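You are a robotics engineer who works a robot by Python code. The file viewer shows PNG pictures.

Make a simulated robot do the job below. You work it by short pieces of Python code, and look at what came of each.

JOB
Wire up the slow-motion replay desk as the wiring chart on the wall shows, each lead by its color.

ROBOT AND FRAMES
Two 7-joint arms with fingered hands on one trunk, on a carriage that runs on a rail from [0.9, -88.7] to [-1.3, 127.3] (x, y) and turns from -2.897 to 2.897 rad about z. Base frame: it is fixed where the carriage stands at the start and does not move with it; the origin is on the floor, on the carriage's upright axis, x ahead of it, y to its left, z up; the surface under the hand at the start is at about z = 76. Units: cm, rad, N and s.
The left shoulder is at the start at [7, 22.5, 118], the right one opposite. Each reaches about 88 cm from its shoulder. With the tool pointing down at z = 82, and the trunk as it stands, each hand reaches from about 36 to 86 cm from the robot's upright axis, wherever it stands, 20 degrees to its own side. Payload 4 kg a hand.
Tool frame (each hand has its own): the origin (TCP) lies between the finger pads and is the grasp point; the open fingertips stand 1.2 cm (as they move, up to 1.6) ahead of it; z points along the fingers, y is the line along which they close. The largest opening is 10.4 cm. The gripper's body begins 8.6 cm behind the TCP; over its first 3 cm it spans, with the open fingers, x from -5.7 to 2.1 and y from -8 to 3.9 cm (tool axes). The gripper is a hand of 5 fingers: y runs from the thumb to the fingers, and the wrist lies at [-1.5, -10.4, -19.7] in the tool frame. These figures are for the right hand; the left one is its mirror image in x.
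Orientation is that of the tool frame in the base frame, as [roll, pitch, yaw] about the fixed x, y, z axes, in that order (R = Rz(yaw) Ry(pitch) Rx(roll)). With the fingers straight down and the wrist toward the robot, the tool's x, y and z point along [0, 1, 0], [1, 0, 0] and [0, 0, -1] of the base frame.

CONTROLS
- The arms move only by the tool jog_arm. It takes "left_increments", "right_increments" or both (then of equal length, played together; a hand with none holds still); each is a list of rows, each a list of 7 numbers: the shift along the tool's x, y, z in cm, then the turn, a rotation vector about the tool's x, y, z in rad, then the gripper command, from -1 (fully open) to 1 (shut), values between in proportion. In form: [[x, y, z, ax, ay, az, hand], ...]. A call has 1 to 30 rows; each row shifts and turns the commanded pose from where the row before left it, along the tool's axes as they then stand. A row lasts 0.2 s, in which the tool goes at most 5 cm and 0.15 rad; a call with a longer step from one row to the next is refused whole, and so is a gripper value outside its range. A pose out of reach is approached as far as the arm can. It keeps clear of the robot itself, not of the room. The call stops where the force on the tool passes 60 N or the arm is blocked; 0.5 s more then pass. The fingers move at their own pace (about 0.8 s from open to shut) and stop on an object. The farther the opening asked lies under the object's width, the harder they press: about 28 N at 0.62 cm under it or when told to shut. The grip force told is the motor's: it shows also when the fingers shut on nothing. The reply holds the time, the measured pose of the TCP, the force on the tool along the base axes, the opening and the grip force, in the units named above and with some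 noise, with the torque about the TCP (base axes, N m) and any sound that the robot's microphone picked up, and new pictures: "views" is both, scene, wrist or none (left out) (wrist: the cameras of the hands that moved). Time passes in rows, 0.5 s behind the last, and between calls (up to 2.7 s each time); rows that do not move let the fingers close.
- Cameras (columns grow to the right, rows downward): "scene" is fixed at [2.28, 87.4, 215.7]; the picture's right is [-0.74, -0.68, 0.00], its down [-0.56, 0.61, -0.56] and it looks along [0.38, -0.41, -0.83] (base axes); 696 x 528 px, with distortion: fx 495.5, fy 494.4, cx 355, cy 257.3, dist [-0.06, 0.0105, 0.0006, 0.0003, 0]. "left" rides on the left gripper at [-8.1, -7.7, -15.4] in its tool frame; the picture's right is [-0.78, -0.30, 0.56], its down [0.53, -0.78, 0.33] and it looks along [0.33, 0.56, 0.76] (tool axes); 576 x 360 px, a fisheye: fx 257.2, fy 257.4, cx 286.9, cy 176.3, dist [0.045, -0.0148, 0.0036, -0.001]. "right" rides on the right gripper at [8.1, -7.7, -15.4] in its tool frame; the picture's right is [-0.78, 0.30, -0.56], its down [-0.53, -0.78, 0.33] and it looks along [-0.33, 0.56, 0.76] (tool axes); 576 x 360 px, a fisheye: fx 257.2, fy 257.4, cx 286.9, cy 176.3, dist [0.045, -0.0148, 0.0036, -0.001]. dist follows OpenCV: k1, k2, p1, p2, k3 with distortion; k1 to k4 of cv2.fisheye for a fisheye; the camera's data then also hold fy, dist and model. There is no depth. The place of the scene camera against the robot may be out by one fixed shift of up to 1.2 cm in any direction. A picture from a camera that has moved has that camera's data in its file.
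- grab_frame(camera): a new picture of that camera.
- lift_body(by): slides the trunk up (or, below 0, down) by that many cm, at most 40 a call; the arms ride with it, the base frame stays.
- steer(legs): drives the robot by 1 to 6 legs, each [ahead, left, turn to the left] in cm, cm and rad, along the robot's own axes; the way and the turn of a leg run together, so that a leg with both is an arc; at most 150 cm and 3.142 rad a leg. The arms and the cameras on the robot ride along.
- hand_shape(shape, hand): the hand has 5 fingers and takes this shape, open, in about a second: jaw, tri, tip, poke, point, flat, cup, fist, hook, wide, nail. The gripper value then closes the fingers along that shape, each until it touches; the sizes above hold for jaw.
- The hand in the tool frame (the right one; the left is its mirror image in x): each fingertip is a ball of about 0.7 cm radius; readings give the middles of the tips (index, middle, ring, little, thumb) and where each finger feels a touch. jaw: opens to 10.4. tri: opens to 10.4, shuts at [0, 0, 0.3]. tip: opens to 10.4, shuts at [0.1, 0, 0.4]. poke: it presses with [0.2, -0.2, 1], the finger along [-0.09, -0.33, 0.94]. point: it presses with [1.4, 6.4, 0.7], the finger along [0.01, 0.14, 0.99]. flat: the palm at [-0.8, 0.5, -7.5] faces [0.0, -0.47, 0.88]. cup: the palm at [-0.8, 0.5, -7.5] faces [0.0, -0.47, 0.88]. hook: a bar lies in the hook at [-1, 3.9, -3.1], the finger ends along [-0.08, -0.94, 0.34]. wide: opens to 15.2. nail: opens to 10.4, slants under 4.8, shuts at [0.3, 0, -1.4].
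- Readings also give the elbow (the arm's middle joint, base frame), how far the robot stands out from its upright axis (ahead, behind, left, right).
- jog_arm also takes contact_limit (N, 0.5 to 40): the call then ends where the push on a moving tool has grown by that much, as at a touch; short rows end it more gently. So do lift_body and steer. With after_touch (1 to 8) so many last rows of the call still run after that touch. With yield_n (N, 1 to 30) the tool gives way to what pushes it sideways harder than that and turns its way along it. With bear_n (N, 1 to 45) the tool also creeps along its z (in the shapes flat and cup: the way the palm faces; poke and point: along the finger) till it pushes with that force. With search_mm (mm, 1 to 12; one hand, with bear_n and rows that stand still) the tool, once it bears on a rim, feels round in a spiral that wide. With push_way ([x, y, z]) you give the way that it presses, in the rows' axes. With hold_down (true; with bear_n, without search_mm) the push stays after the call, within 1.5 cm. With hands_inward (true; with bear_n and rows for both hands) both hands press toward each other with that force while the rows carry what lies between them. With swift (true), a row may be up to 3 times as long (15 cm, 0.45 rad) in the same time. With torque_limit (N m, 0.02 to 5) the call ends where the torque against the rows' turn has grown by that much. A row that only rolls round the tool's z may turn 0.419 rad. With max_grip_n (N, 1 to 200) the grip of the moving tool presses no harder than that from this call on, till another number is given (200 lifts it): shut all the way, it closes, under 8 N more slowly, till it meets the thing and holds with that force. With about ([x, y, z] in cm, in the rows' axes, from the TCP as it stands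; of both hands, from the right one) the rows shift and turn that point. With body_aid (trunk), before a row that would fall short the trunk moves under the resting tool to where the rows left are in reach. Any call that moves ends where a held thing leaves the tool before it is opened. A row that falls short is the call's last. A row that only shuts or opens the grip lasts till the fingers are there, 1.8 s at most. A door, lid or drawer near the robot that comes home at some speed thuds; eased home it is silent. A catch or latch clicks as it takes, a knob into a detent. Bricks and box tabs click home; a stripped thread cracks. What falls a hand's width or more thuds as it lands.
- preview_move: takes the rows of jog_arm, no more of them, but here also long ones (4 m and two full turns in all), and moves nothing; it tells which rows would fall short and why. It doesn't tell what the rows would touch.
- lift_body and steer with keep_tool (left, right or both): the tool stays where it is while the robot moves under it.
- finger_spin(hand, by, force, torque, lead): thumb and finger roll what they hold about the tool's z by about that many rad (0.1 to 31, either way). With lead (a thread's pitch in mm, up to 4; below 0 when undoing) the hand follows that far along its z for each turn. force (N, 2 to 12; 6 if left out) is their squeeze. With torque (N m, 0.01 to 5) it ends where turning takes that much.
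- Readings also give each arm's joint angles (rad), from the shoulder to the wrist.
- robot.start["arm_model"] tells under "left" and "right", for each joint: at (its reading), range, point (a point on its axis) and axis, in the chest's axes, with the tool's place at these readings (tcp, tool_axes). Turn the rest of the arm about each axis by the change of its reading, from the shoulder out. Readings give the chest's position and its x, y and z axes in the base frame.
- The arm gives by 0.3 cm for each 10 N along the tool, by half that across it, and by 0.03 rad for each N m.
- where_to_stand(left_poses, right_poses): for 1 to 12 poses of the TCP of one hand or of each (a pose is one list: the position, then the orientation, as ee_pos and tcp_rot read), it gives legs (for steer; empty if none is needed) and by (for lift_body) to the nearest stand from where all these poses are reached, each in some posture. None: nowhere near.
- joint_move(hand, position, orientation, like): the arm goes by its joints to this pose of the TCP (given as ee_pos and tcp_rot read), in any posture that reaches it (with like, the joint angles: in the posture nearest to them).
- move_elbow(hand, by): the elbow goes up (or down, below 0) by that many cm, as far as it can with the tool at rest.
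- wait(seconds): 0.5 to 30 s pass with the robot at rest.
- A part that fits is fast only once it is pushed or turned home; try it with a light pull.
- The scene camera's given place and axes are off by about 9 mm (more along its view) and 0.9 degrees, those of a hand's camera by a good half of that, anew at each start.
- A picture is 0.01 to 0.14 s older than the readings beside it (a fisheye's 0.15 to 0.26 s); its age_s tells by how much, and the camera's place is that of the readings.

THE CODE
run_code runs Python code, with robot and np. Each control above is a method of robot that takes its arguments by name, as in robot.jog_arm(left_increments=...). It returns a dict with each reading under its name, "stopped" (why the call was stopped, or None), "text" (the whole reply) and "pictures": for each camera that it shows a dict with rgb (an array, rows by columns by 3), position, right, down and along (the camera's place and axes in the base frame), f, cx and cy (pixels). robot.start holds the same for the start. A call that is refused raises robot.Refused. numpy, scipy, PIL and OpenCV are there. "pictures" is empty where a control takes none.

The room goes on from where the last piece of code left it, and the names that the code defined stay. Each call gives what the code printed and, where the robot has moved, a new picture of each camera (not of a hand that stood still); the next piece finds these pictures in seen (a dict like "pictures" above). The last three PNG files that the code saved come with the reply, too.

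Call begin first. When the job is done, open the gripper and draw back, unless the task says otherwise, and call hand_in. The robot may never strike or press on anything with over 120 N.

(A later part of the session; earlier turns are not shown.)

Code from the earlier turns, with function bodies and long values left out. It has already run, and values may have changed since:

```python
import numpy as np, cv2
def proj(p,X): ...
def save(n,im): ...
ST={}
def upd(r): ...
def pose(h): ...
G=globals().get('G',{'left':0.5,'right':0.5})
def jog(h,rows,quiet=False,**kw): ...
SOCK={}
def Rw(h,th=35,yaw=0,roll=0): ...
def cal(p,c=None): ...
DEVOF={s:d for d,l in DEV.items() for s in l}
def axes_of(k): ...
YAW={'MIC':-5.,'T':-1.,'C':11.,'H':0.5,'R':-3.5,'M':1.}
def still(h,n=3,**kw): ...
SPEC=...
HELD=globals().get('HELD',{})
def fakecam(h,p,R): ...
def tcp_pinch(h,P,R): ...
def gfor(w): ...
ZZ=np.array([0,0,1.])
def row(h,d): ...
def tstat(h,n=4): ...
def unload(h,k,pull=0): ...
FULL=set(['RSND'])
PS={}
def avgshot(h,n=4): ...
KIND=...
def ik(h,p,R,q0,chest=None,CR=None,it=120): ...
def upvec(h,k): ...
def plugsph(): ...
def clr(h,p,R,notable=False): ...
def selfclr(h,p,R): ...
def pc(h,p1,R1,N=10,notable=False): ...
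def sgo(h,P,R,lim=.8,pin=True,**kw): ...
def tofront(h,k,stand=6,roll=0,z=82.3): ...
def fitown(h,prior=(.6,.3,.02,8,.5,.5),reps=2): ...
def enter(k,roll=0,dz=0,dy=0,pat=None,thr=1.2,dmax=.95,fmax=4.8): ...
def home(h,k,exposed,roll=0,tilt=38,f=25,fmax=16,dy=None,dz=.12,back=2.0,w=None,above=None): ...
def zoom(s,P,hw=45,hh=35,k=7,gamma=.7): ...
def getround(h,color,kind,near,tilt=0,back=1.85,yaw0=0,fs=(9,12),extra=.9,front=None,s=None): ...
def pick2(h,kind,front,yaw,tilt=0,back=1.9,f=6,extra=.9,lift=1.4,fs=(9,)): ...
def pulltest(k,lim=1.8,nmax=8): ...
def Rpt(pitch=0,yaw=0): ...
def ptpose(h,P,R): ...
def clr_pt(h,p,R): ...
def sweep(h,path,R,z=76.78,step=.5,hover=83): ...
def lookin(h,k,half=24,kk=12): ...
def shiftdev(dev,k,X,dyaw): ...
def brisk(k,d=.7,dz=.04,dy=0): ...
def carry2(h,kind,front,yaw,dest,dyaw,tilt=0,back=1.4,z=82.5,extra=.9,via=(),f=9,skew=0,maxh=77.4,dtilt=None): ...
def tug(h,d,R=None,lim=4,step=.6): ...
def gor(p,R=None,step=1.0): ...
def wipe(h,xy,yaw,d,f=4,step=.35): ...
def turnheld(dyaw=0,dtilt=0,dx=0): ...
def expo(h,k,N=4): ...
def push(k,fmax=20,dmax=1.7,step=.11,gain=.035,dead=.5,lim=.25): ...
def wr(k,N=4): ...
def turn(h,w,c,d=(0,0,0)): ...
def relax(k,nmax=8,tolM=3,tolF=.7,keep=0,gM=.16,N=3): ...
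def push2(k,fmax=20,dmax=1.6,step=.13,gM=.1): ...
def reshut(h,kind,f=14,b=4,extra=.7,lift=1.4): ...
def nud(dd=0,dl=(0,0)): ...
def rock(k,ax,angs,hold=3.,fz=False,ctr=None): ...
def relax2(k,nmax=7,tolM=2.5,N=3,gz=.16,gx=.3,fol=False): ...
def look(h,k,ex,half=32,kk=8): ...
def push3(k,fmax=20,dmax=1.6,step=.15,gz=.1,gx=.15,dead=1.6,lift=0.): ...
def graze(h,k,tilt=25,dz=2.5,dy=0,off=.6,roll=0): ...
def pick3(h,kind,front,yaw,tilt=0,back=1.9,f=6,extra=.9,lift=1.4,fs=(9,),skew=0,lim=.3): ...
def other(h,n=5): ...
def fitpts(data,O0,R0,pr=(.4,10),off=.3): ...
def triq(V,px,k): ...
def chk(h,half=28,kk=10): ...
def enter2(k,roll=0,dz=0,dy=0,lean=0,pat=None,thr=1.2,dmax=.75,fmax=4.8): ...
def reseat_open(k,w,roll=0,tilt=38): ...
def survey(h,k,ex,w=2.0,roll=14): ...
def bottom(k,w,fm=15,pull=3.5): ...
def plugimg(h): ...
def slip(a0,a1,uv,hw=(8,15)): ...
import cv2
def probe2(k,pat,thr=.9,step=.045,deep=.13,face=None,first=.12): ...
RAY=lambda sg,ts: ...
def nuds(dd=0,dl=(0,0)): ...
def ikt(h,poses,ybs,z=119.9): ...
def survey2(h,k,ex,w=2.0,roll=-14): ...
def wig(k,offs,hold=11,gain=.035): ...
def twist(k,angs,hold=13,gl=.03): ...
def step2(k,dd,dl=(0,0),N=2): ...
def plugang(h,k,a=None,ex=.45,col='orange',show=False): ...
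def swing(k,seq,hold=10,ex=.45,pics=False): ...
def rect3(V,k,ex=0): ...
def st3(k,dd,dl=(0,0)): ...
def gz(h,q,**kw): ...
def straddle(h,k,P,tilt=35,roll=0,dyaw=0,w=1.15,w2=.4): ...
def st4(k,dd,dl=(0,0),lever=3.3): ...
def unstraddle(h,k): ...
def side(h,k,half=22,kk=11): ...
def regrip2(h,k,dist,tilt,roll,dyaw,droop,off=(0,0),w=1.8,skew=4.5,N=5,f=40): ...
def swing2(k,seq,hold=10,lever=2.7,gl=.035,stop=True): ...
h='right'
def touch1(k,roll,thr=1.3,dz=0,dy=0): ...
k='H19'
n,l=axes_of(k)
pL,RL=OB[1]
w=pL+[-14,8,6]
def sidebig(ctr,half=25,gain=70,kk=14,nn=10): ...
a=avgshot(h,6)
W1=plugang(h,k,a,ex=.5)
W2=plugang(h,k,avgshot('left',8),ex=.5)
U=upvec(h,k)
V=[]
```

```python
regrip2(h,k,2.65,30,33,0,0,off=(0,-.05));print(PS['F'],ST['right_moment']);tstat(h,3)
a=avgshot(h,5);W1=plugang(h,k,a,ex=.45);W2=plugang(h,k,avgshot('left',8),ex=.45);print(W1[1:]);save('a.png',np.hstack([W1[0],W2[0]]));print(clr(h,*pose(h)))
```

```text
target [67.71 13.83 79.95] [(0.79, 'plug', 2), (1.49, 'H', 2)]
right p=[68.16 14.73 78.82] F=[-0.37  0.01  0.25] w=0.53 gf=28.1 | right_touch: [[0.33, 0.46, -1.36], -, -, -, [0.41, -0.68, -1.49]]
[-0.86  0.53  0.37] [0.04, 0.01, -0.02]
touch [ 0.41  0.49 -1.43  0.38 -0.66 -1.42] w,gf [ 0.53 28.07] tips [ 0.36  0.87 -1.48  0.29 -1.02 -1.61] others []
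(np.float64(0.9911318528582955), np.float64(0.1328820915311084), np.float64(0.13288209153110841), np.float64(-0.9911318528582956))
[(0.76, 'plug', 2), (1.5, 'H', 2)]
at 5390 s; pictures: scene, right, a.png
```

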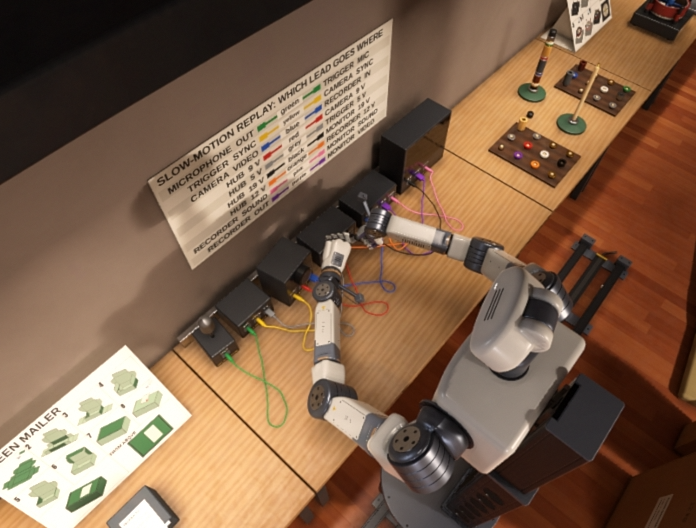

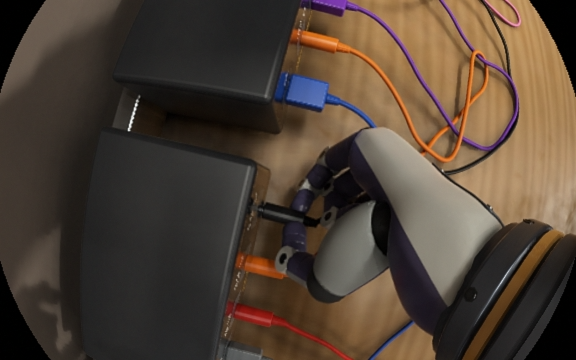

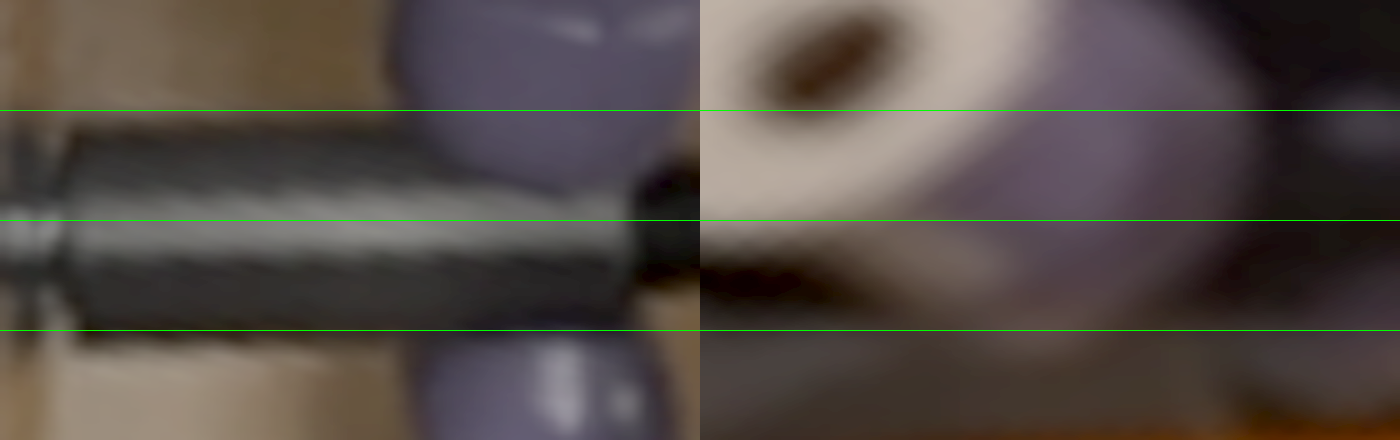

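```python
cur=swing2(k,[(0,0)]*5+[(1,0),(0,1.2),(-1,0),(0,-1.2),(0,0)],hold=11,lever=2.6);tstat(h,2)
a=avgshot(h,5);W1=plugang(h,k,a,ex=.45);W2=plugang(h,k,avgshot('left',8),ex=.45);save('a.png',np.hstack([W1[0],W2[0]]));print(clr(h,*pose(h)))
```

```text
[0. 0.] d 0.12 dc -0.04 [0. 0.] F [-3.5  0.  -0.1] Ms [-0. -0. -0.] w 0.53
[0. 0.] d 0.24 dc -0.05 [0. 0.] F [-6.3  0.2  0.2] Ms [2. 1. 1.] w 0.54
[0. 0.] d 0.36 dc -0.00 [0. 0.] F [-8.  -0.4 -0.1] Ms [-1.  1. -1.] w 0.58
[0. 0.] d 0.46 dc 0.04 [0. 0.] F [-9.4 -0.7  0. ] Ms [ 4.  3. -3.] w 0.58
[0. 0.] d 0.52 dc 0.03 [-0.01  0.  ] F [-10.9  -0.6   0.1] Ms [ 2. -1. -2.] w 0.59
[1. 0.] d 0.52 dc 0.02 [-0.01  0.  ] F [-11.1  -0.2  -0.1] Ms [-1.  0. -1.] w 0.59
[0.  1.2] d 0.52 dc 0.08 [-0.01  0.  ] F [-9.8 -0.6 -0.2] Ms [ 3.  1. -1.] w 0.59
[-1.  0.] d 0.56 dc 0.15 [-0.01  0.  ] F [-9.  -0.1 -0.1] Ms [-2.  1. -2.] w 0.59
[ 0.  -1.2] d 0.63 dc 0.25 [-0.01  0.  ] F [-8.3 -0.5 -0.1] Ms [ 1.  0. -2.] w 0.59
[0. 0.] d 0.73 dc 0.32 [-0.01  0.  ] F [-8.8 -0.3 -0.1] Ms [-2.  1. -0.] w 0.59
touch [ 0.48  0.45 -1.48  0.18 -0.6  -1.48] w,gf [ 0.59 27.7 ] tips [ 0.36  0.87 -1.48  0.1  -1.08 -1.54] others []
[(0.76, 'plug', 2), (1.27, 'H', 2)]
at 5406 s; pictures: scene, right, a.png
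```

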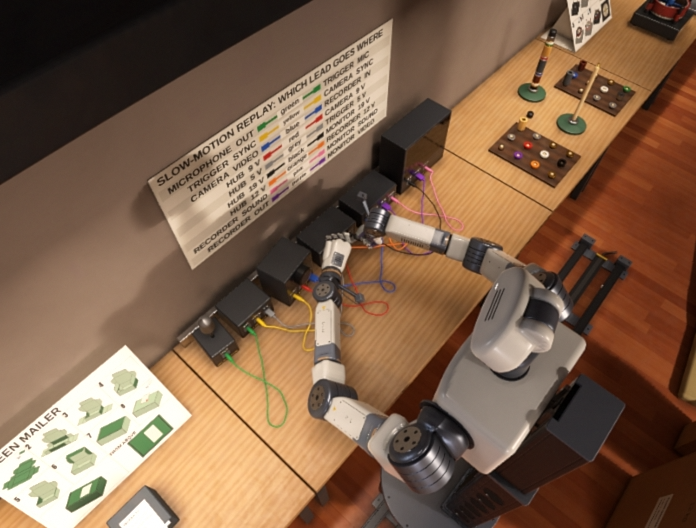

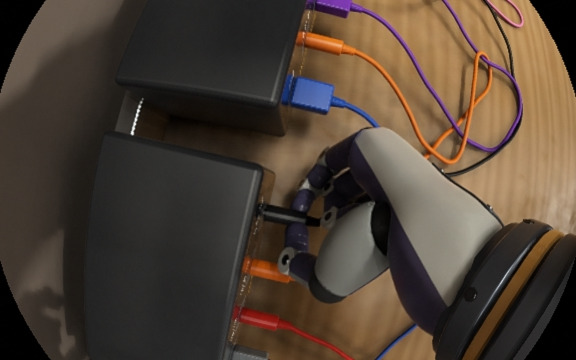

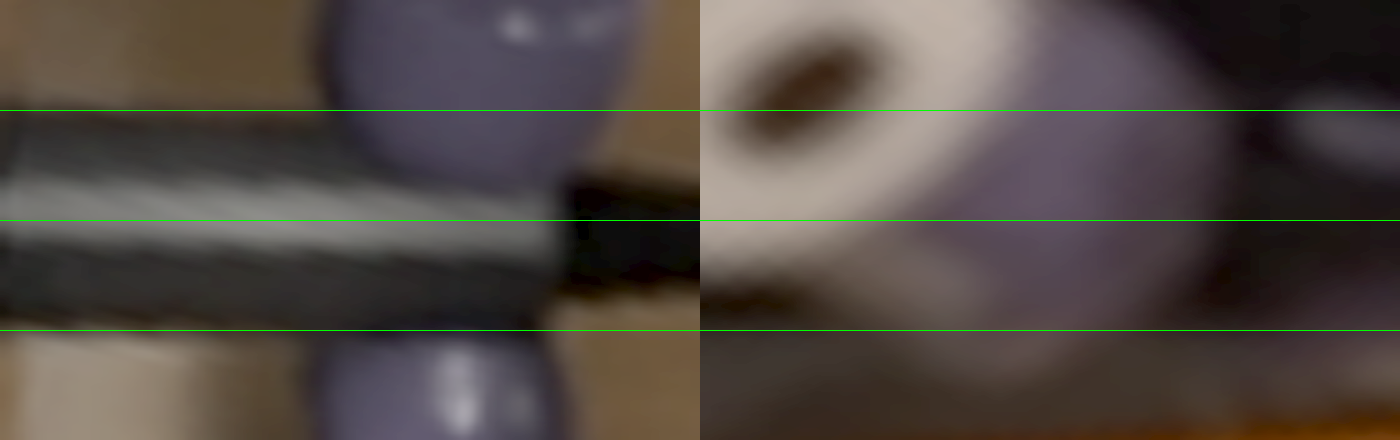

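```python
cur=swing2(k,[(-.7,0),(-1,0),(-1,.5),(-1,0),(-1,-.7),(-1.7,0),(-1,0)],hold=12,lever=2.3);tstat(h,2)
a=avgshot(h,5);W1=plugang(h,k,a,ex=.0);W2=plugang(h,k,avgshot('left',8),ex=.0);save('a.png',np.hstack([W1[0],W2[0]]));print(clr(h,*pose(h)))
```

```text
['heard: snap']
[-0.7  0. ] d 0.84 dc 0.43 [-0.01  0.  ] F [-9.   0.3  0.1] Ms [ 1.  3. -1.] w 0.59
touch [ 0.4   0.52 -1.46  0.21 -0.67 -1.41] w,gf [ 0.59 27.7 ] tips [ 0.36  0.87 -1.48  0.1  -1.08 -1.54] others []
[(0.69, 'plug', 2), (1.18, 'H', 2)]
at 5408 s; pictures: scene, a.png
```

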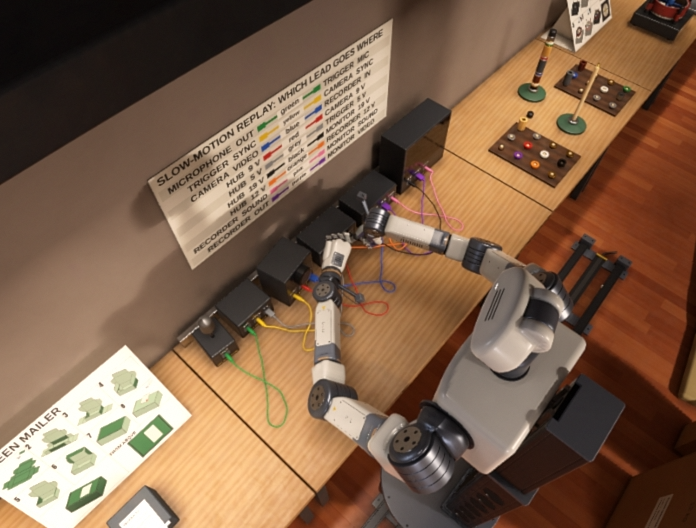

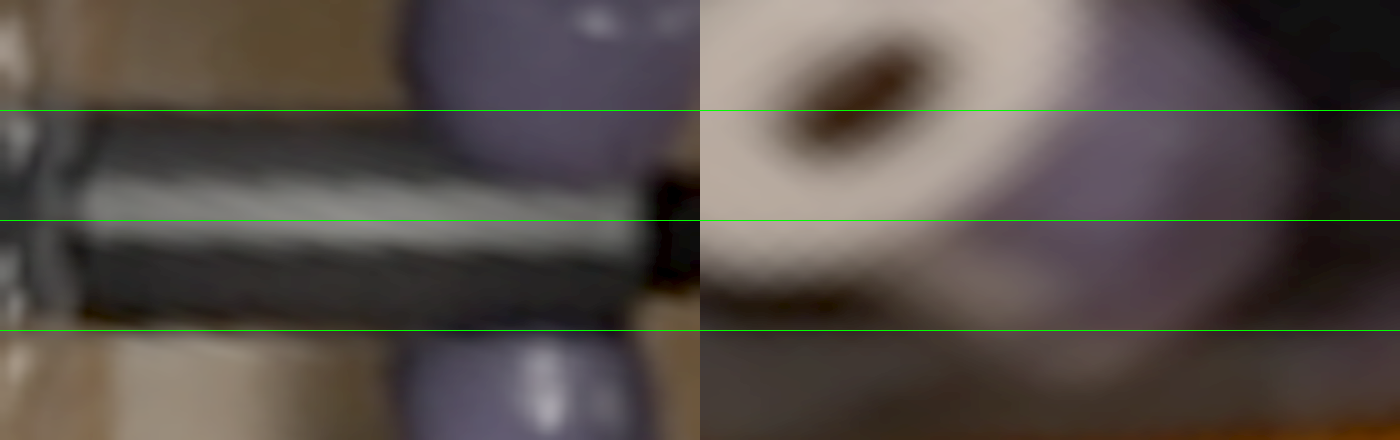

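```python
bottom(k,1.7,fm=14)
save('a.png',np.hstack([plugang(h,k,avgshot(h,5),ex=.0)[0],plugang(h,k,avgshot('left',8),ex=.0)[0]]));print(FULL)
```

```text
d 0.12 [0. 0.] F [-10.1  -0.6  -0.4] M [ 1.  3. -3.] w 0.63
d 0.24 [ 0.  -0.3] F [-12.3  -0.7   0. ] M [ 2.  0. -4.] w 0.64
d 0.36 [ 0.  -0.6] F [-13.7  -0.2   0.4] M [ 2.  5. -4.] w 0.64
d 0.48 [ 0. -1.] F [-15.8  -0.2  -0.4] M [ 0.  3. -3.] w 0.64
force [-0.04 -0.28 -0.18]
force [ 2.8  -0.55 -0.19]
force [ 0.24 -0.59  0.16]
{'TMIC', 'MVID', 'TSYNC', 'H5', 'T5', 'M19', 'H19', 'CSYNC', 'MSND', 'RIN', 'CVID', 'C9', 'H9', 'H12', 'MIC', 'RSND', 'R12', 'ROUT'}
at 5429 s; pictures: scene, right, a.png
```

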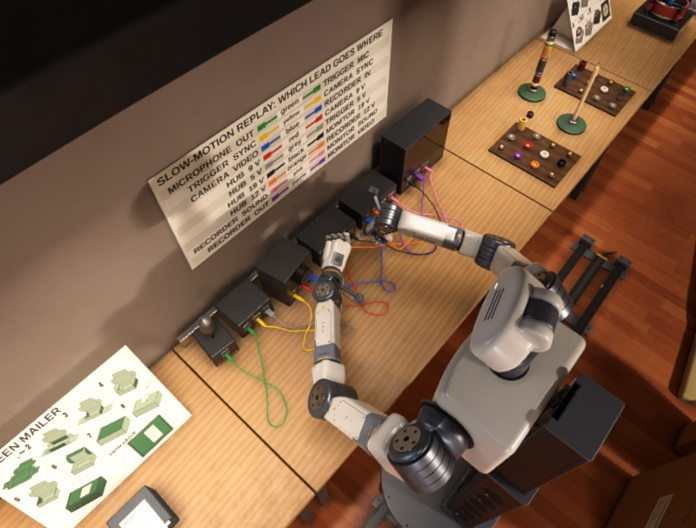

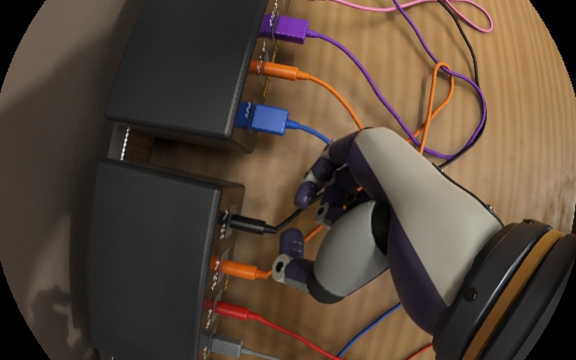

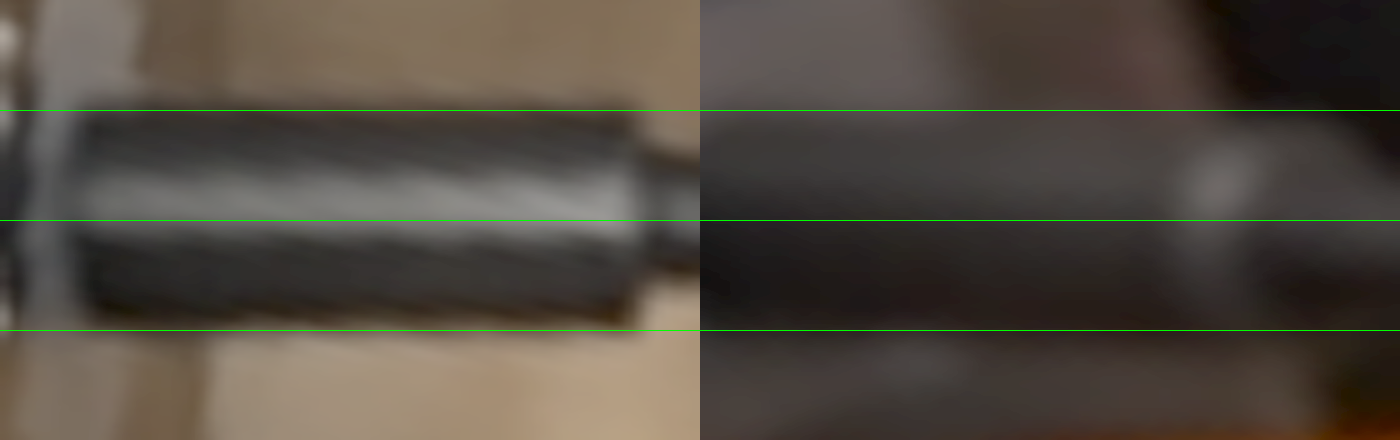

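```python
pL0,RL0=np.array([45.8,63.8,96]),Rw('left',25,-15)
sgo('left',w,RL,pin=False,step=1.5,lim=1.5);sgo('left',pL0,RL0,pin=False,step=3,astep=.1)
R_=Rw(h,24,YAW['H'],25);P_=SOCK[k]-n*5.6+[0,-1,3.6];sgo(h,P_,R_,step=1.5,lim=.5);upd(robot.wait(seconds=.5))
a=avgshot(h,6);save('a.png',np.vstack([np.hstack([plugang(h,q,a,ex=-.4)[0] for q in qq]) for qq in(('H19','H12'),('H9','H5'))]))
```

```text
left p=[45.62 63.62 95.77] F=[0.  0.5 0. ] w=0.95 gf=0.2 err 0.34 cm 0.004 rad
at 5439 s; pictures: scene, right, left, a.png
```

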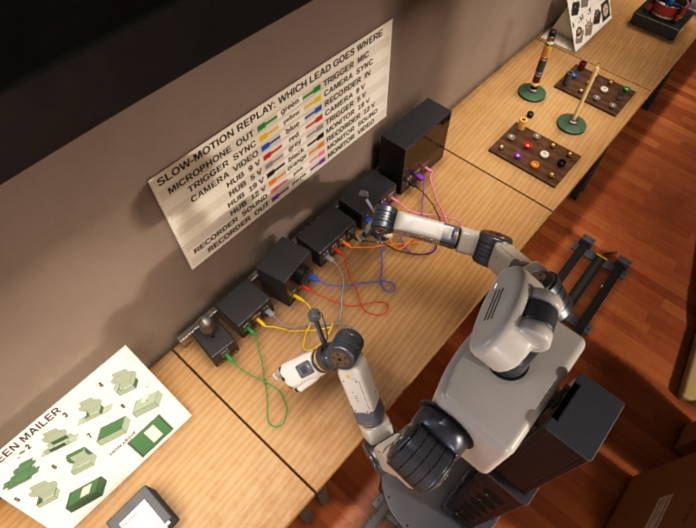

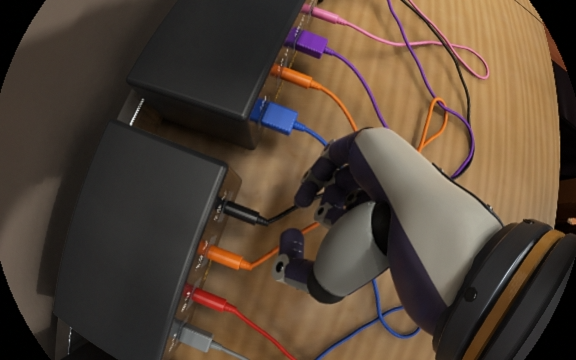

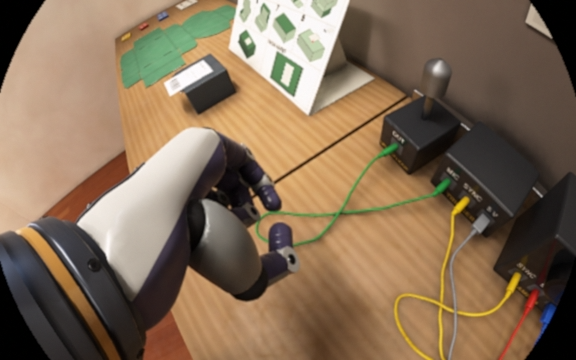

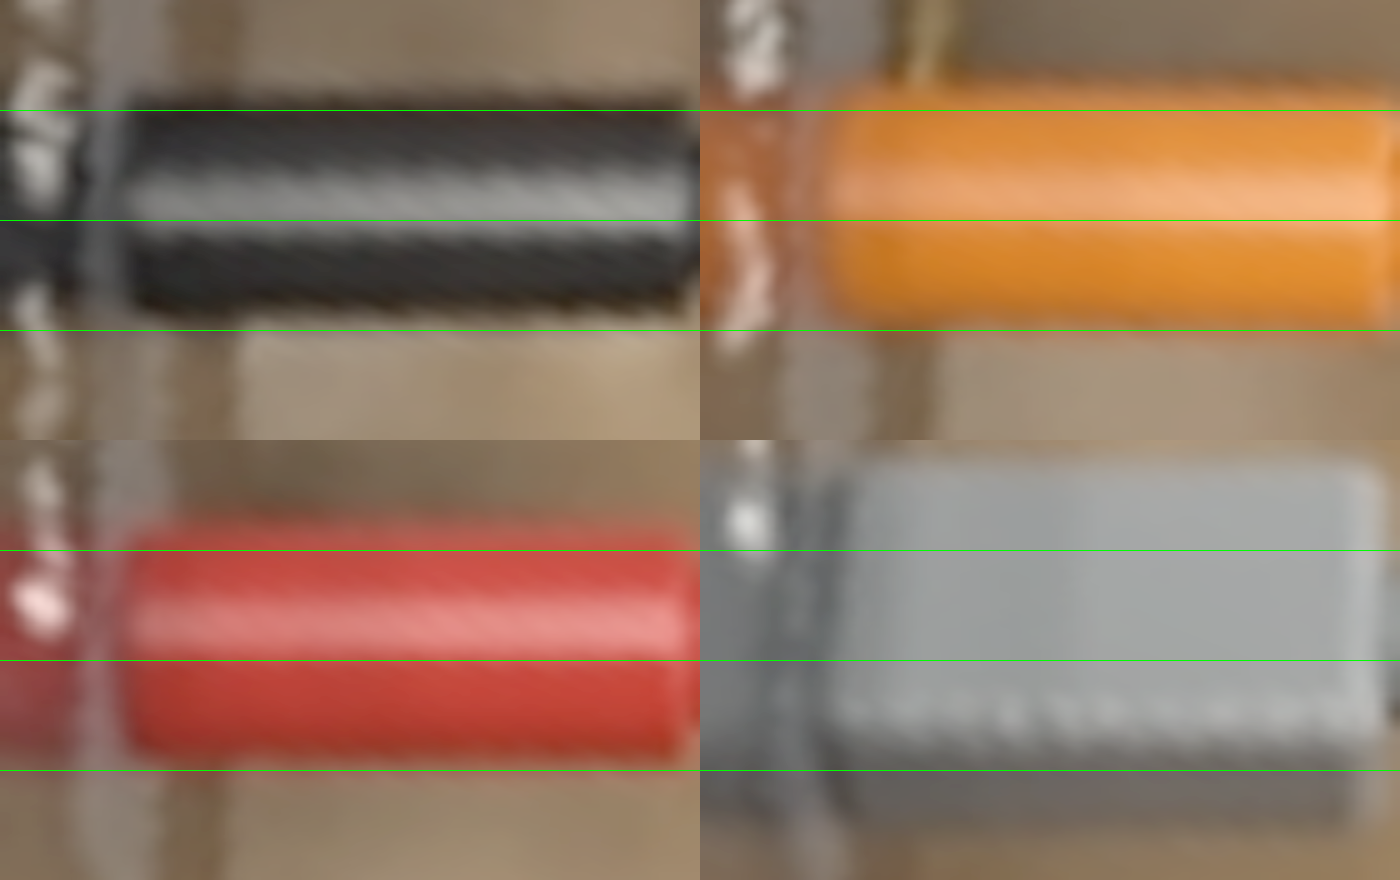

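```python
sgo(h,[52,8,92],Rw(h,25,0,10),step=2)
for q in SOCK: print(q,SOCK[q],KIND[q],YAW[DEVOF[q]])
for q in('CVID','C9','CSYNC','T5','TSYNC','TMIC','MIC'):
    n_,l_=axes_of(q);R_=Rw('left',24,YAW[DEVOF[q]],-25);P_=SOCK[q]-n_*5.6+[0,1,3.6];p_=tcp_pinch('left',P_,R_)
    print(q,clr('left',p_,R_),fakecam('left',p_,R_)['position']-SOCK[q],ik('left',p_,R_,ST['left_joint angles'],chest=np.array(ST['chest position']))[1:4])
```

```text
CSYNC [67.35 43.29 79.98] jack 10.593689498288137
C9 [68.07 39.18 80.01] barrel 10.593689498288137
CVID [68.89 35.06 79.98] hdmi 10.593689498288137
H5 [70.23 25.86 80.  ] usb 0.6922384307789025
H9 [70.28 21.86 79.99] barrel 0.6922384307789025
H12 [70.35 17.84 79.98] barrel 0.6922384307789025
H19 [70.36 13.86 80.  ] barrel 0.6922384307789025
RIN [70.5   5.05 79.93] hdmi 0.027079994703846033
R12 [70.5   0.65 79.94] barrel 0.027079994703846033
ROUT [70.49 -3.77 79.98] hdmi 0.027079994703846033
RSND [70.51 -8.19 79.98] jack 0.027079994703846033
M19 [ 70.44 -18.13  79.97] barrel 0.0
MVID [ 70.44 -23.17  79.91] hdmi 0.0
MSND [ 70.49 -28.18  79.88] jack 0.0
TMIC [70.26 60.74 79.92] jack -1.745472832672787
TSYNC [70.18 56.69 79.91] jack -1.745472832672787
T5 [70.01 52.65 80.  ] usb -1.745472832672787
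MIC [68.34 70.58 79.95] jack -4.8
CVID [(2.48, 'plug', 6), (2.63, 'lens', 6)] [-3.91  0.11 21.33] (np.float64(2.929642751054232e-14), np.float64(2.0520288095852397e-16), np.float64(0.050567846941892036))
C9 [(2.3, 'lens', 2), (2.58, 'plug', 6)] [-3.91  0.11 21.33] (np.float64(1.0395861869767154e-14), np.float64(3.090950595421347e-16), np.float64(0.10241088265428167))
CSYNC [(2.25, 'lens', 2), (2.79, 'plug', 0)] [-3.91  0.11 21.33] (np.float64(4.535734098721128e-14), np.float64(3.215943383340156e-16), np.float64(0.14111311178228053))
T5 [(2.73, 'plug', 6), (4.3, 'C', 2)] [-4.01  0.96 21.33] (np.float64(4.6897166265737003e-14), np.float64(5.299533150634027e-16), np.float64(0.31732437043607864))
TSYNC [(2.6, 'plug', 6), (4.74, 'T', 2)] [-4.01  0.96 21.33] (np.float64(1.4321446692197794e-14), np.float64(1.0299146623235059e-16), np.float64(0.3309827272497199))
TMIC [(2.87, 'plug', 0), (3.38, 'MIC', 6)] [-4.01  0.96 21.33] (np.float64(1.2809491335957509e-14), np.float64(4.218360040475869e-16), np.float64(0.344967845064732))
MIC [(2.88, 'plug', 0), (4.85, 'MIC', 0)] [-4.01  1.18 21.33] (np.float64(4.4938668397781776e-14), np.float64(3.6607728090917055e-16), np.float64(0.37196457283115936))
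at 5441 s; pictures: scene, right
```

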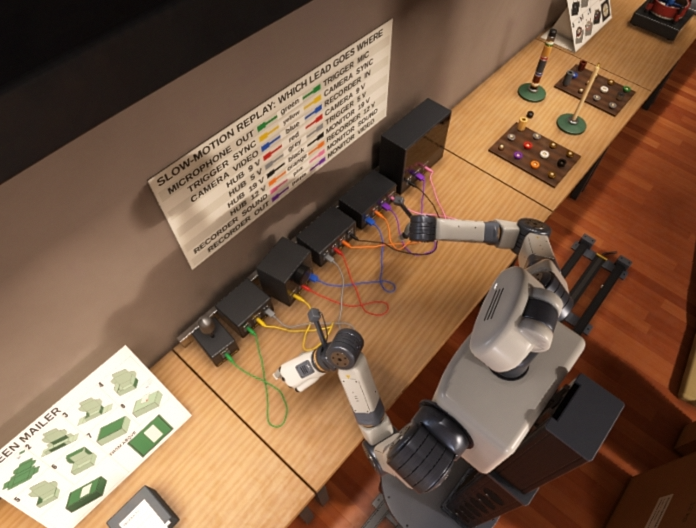

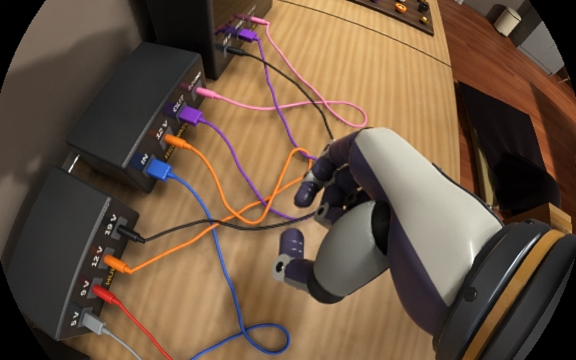

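```python
def topv(hh,q,tilt=24,back=5.6,dz=3.6,dy=0,roll=25,nn=8):
    sg=1 if hh=='right' else -1;n_,l_=axes_of(q);R_=Rw(hh,tilt,YAW[DEVOF[q]],sg*roll);P_=SOCK[q]-n_*back+l_*(dy-sg)+[0,0,dz]
    sgo(hh,P_,R_,step=2,lim=.8);upd(robot.wait(seconds=.5));return avgshot(hh,nn)
def rectq(a,q,ex=-.7,L=4.4,kk=140,gam=.6):
    c=cal(a);n_,l_=axes_of(q);v=SOCK[q]-n_-c['position'];v-=n_*(v@n_);v/=np.linalg.norm(v);s=np.cross(n_,v)
    if s@l_<0: s=-s
    ts=ex+np.arange(0,L,.04);ss=np.arange(-1.4,1.4,.04);X=SOCK[q][None,None]-ts[None,:,None]*n_+ss[::-1][:,None,None]*s
    uv=np.array([proj(c,x) for x in X.reshape(-1,3)]).reshape(len(ss),len(ts),2).astype(np.float32)
    W=cv2.remap(a['rgb'],uv[...,0],uv[...,1],cv2.INTER_CUBIC);W=cv2.resize(W,(int(L*kk),int(2.8*kk)),interpolation=cv2.INTER_CUBIC);W=(255*(W/255.)**gam).astype(np.uint8).copy()
    for t in(0,SPEC[KIND[q]]['bl']):
        x=int((t-ex)*kk);cv2.line(W,(x,0),(x,40),(0,255,0),1);cv2.line(W,(x,W.shape[0]-40),(x,W.shape[0]),(0,255,0),1)
    cv2.putText(W,q,(200,25),0,.8,(255,255,0),2);return W
TV={}
sgo('left',[58,70,88],Rw('left',24,-5,-25),step=2.5)
for q in('MIC','TMIC','TSYNC','T5'): TV[q]=topv('left',q,back=4.6,dz=3.2)
save('a.png',np.vstack([np.hstack([rectq(TV[q],q) for q in qq]) for qq in(('MIC','TMIC'),('TSYNC','T5'))]))
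```

```text
left p=[58.23 69.75 86.53] F=[-0.2  0.   1.2] w=0.95 gf=0.1 err 0.31 cm 0.011 rad
left p=[64.3  71.08 82.06] F=[ 0.6 -0.8  0.4] w=0.95 gf=0.1 err 0.48 cm 0.009 rad
at 5450 s; pictures: scene, left, a.png
```

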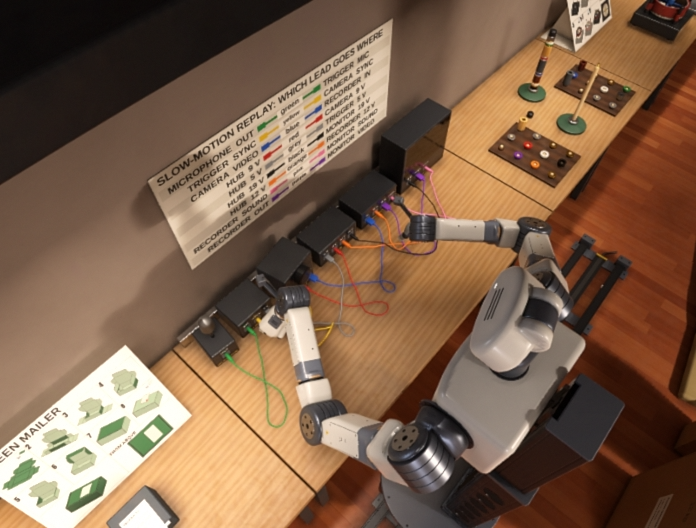

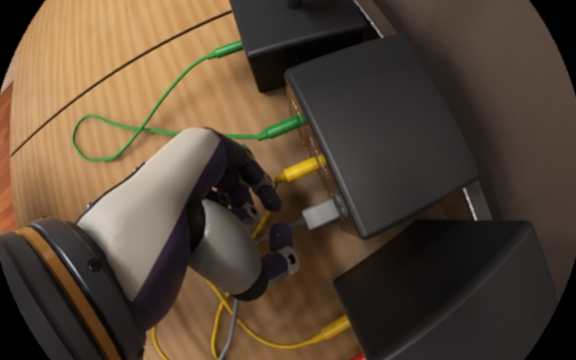

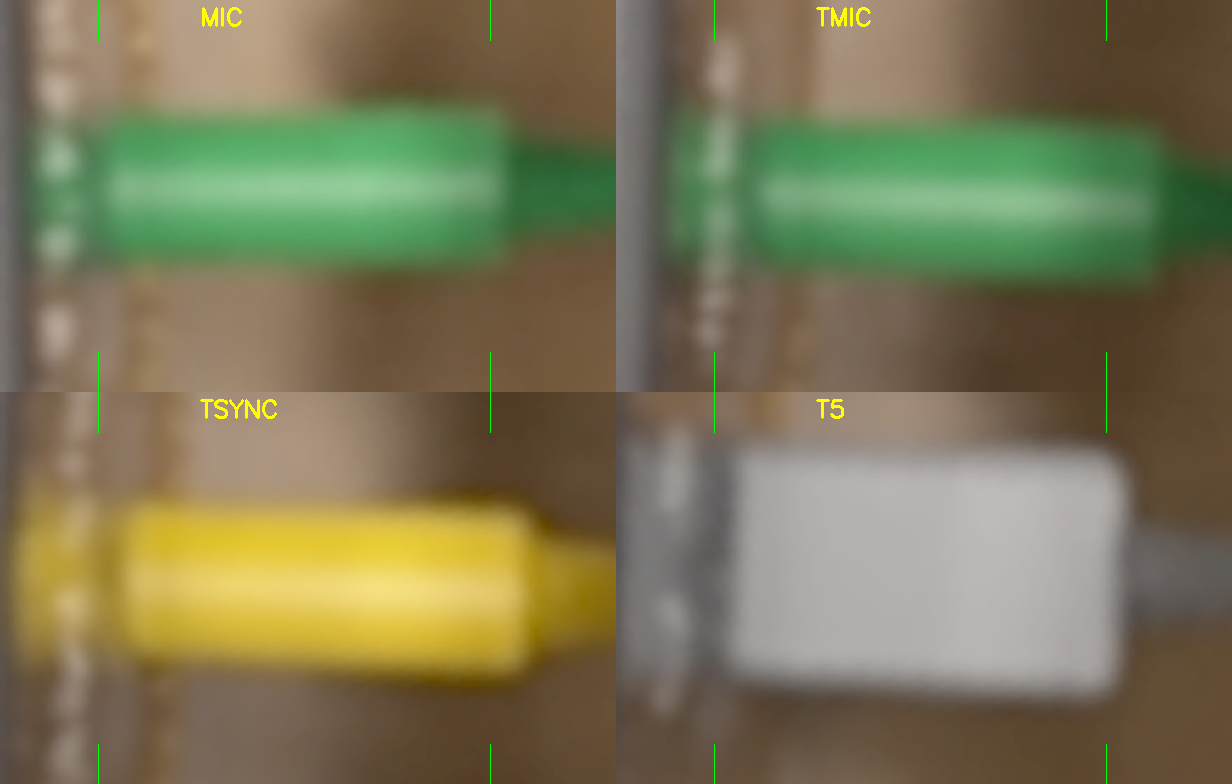

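```python
sgo('left',[56,58,90],Rw('left',24,-5,-15),step=2.5);sgo('left',[44,74,97],Rw('left',25,-5),step=3)
for q,kw in(('T5',dict(roll=25,tilt=20)),('CSYNC',dict(roll=-10,tilt=30)),('CVID',dict(roll=35,tilt=25)),('C9',dict(roll=55,tilt=30))):
    n_,l_=axes_of(q);R_=Rw(h,kw['tilt'],YAW[DEVOF[q]],kw['roll']);P_=SOCK[q]-n_*4.6+[0,-1,3.2];p_=tcp_pinch(h,P_,R_)
    print(q,clr(h,p_,R_),np.array([n_,l_,ZZ])@(fakecam(h,p_,R_)['position']-SOCK[q]),np.round(ik(h,p_,R_,ST['right_joint angles'],chest=np.array(ST['chest position']))[1:4],2),selfclr(h,p_,R_))
```

```text
left p=[44.47 73.78 95.43] F=[ 0.5  0.1 -0.5] w=0.95 gf=0.0 err 0.35 cm 0.003 rad
T5 [(1.42, 'C', 7), (2.31, 'plug', 0)] [-2.12 -0.73 20.69] [0.   0.   0.09] 12.792634744559459
CSYNC [(1.92, 'lens', 0), (1.93, 'plug', 1)] [-5.11  9.3  17.56] [0.   0.   0.14] 12.800749109685551
CVID [(1.62, 'lens', 2), (2.11, 'plug', 0)] [-3.72 -3.85 20.6 ] [0.   0.   0.41] 30.017792744937353
C9 [(0.59, 'plug', 6), (1.69, 'lens', 2)] [-5.11 -9.65 18.59] [0.  0.  0.5] 31.382102724759676
at 5454 s; pictures: scene, left
```

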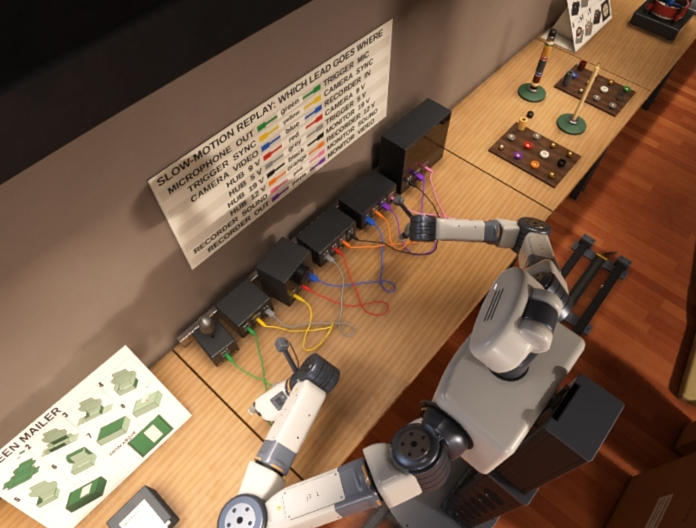

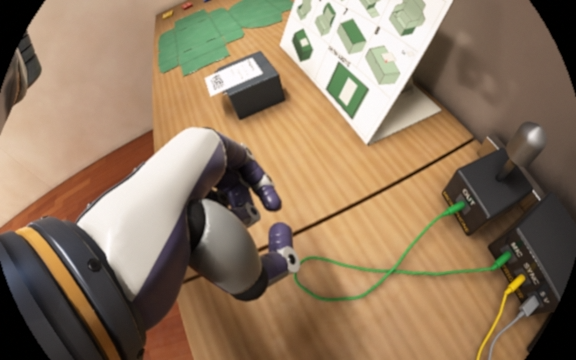

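```python
sgo(h,[56,30,89],Rw(h,22,10,35),step=3)
TV['CVID']=topv(h,'CVID',tilt=19,back=5.6,dz=3.6,roll=35,nn=6)
TV['C9']=topv(h,'C9',tilt=20,back=6.3,dz=4.0,roll=52,dy=-1,nn=6)
save('a.png',np.vstack([np.hstack([rectq(TV['CVID'],'CVID'),rectq(TV['CVID'],'H5')]),np.hstack([rectq(TV['C9'],'C9'),rectq(TV['C9'],'CVID')])]))
```

```text
right p=[56.38 30.9  87.98] F=[-0.7 -0.9 -0.1] w=1.85 gf=0.1 err 0.35 cm 0.011 rad
right p=[63.37 33.8  81.98] F=[-0.4  0.1  0.3] w=1.85 gf=0.0 err 0.43 cm 0.009 rad
at 5459 s; pictures: scene, right, a.png
```

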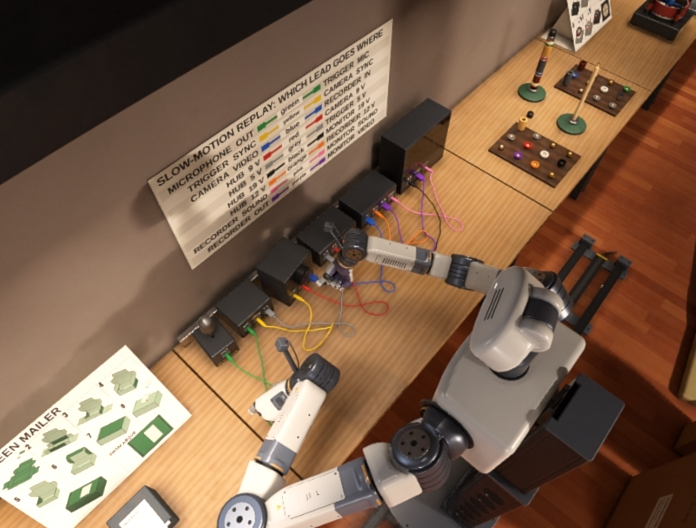

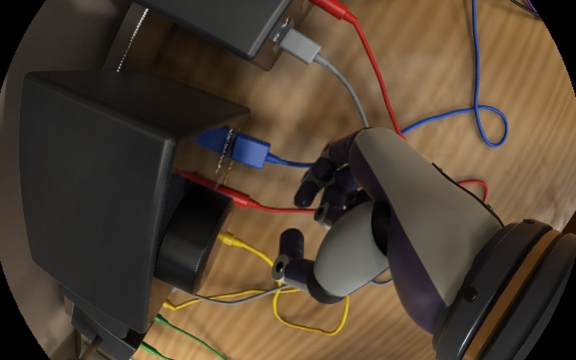

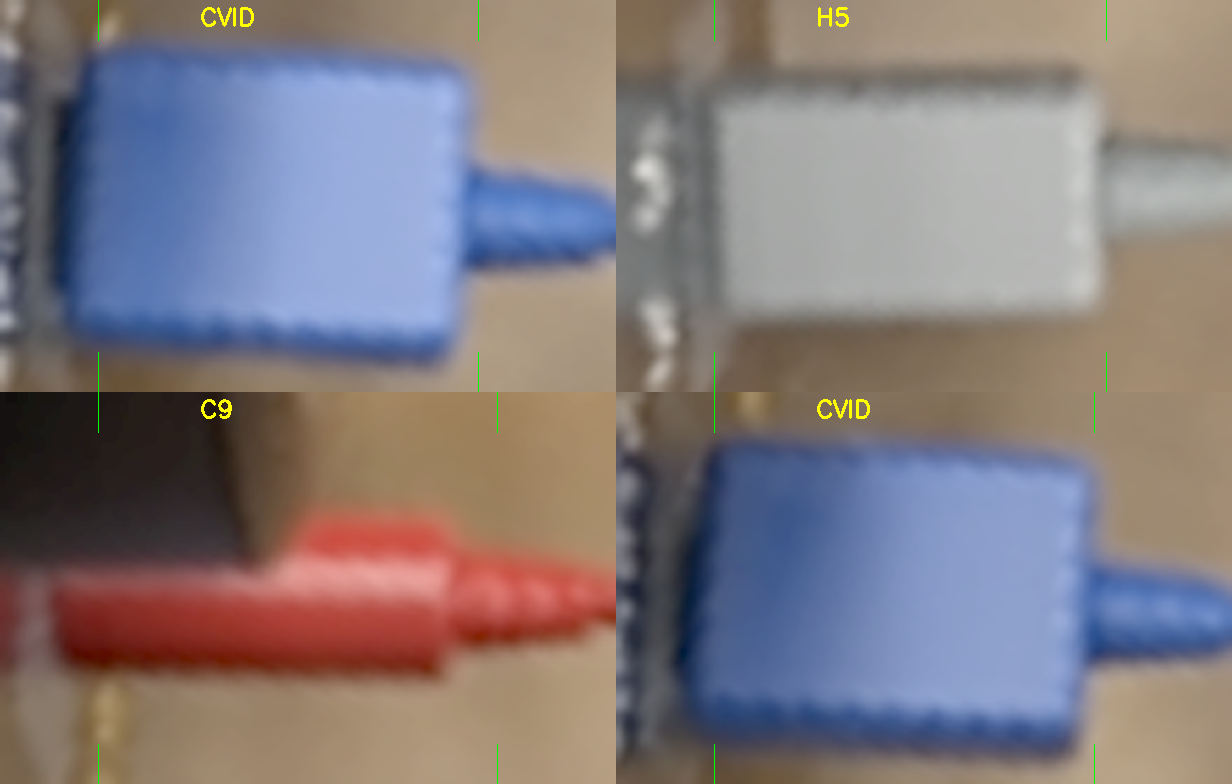

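```python
a=graze(h,'CVID',tilt=12,dz=3.8,dy=-1.5,off=.9,roll=33);TV['CVIDg']=a;print(clr(h,*pose(h)))
sgo(h,[60,28,88],Rw(h,15,5,30),step=2.5);sgo(h,[63,10,86],Rw(h,12,0,30),step=2.5)
b=graze(h,'RIN',tilt=12,dz=3.8,dy=-1.5,off=.9,roll=33);TV['RINg']=b
save('a.png',np.vstack([np.hstack([rectq(a,'CVID'),rectq(a,'H5')]),np.hstack([rectq(b,'RIN'),rectq(b,'R12')]),np.hstack([rectq(b,'ROUT'),rectq(b,'H19')])]))
```

```text
[(2.3, 'lens', 2), (3.07, 'plug', 0)]
at 5466 s; pictures: scene, right, a.png
```

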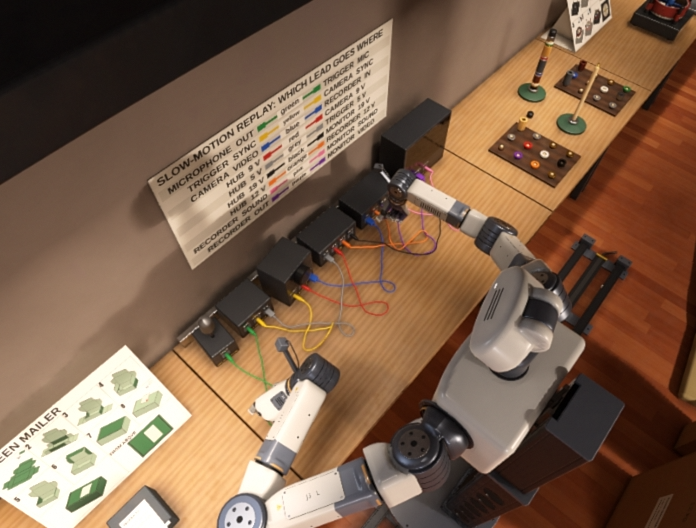

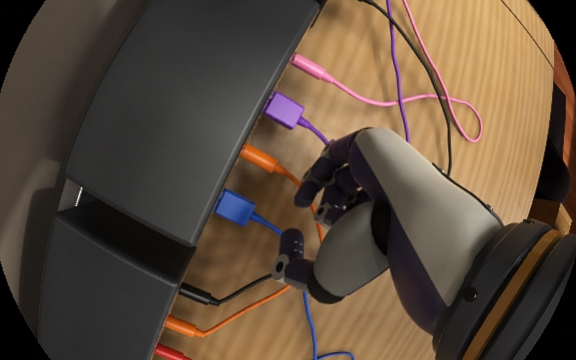

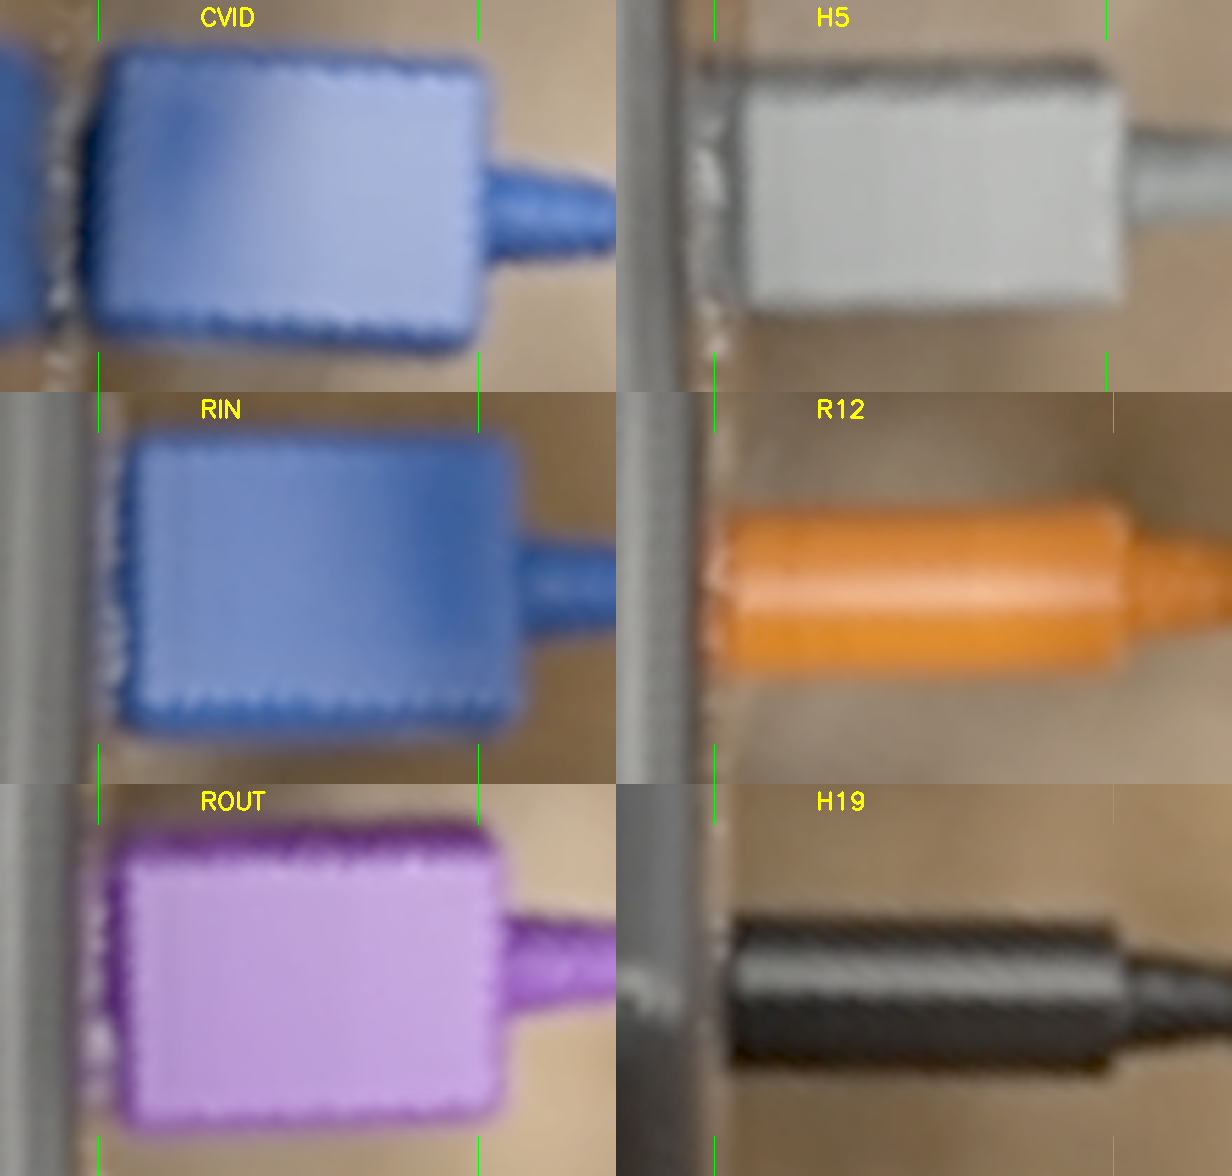

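```python
k='CVID';n,l=axes_of(k);P=SOCK[k]-n*3.85-l*.15+[0,0,.2];FULL.discard(k)
G[h]=gfor(1.15);still(h,n=3,quiet=True)
for ti,ro in((35,0),(35,10),(35,20),(42,0),(42,10),(30,15)):
    R_=Rw(h,ti,YAW['C'],ro);print(ti,ro,clr(h,tcp_pinch(h,P,R_),R_),clr(h,tcp_pinch(h,P+n*.9,R_),R_),np.round(ik(h,tcp_pinch(h,P,R_),R_,ST['right_joint angles'],chest=np.array(ST['chest position']))[1:4],2))
FULL.add(k)
```

```text
35 0 [(-0.31, 'plug', 2), (2.01, 'lens', 3)] [(-0.4, 'plug', 2), (1.27, 'lens', 3)] [0.   0.   0.28]
35 10 [(0.11, 'plug', 2), (1.78, 'lens', 3)] [(-0.04, 'plug', 2), (0.96, 'lens', 3)] [0.   0.   0.31]
35 20 [(0.66, 'plug', 2), (1.68, 'lens', 3)] [(0.47, 'plug', 2), (0.81, 'lens', 3)] [0.   0.   0.34]
42 0 [(-0.32, 'plug', 2), (2.33, 'lens', 3)] [(-0.39, 'plug', 2), (1.58, 'lens', 3)] [0.   0.   0.29]
42 10 [(0.09, 'plug', 2), (2.08, 'lens', 3)] [(-0.04, 'plug', 2), (1.26, 'lens', 3)] [0.  0.  0.3]
30 15 [(0.39, 'plug', 2), (1.5, 'lens', 3)] [(0.21, 'plug', 2), (0.65, 'lens', 3)] [0.   0.   0.33]
at 5467 s; pictures: scene, right
```

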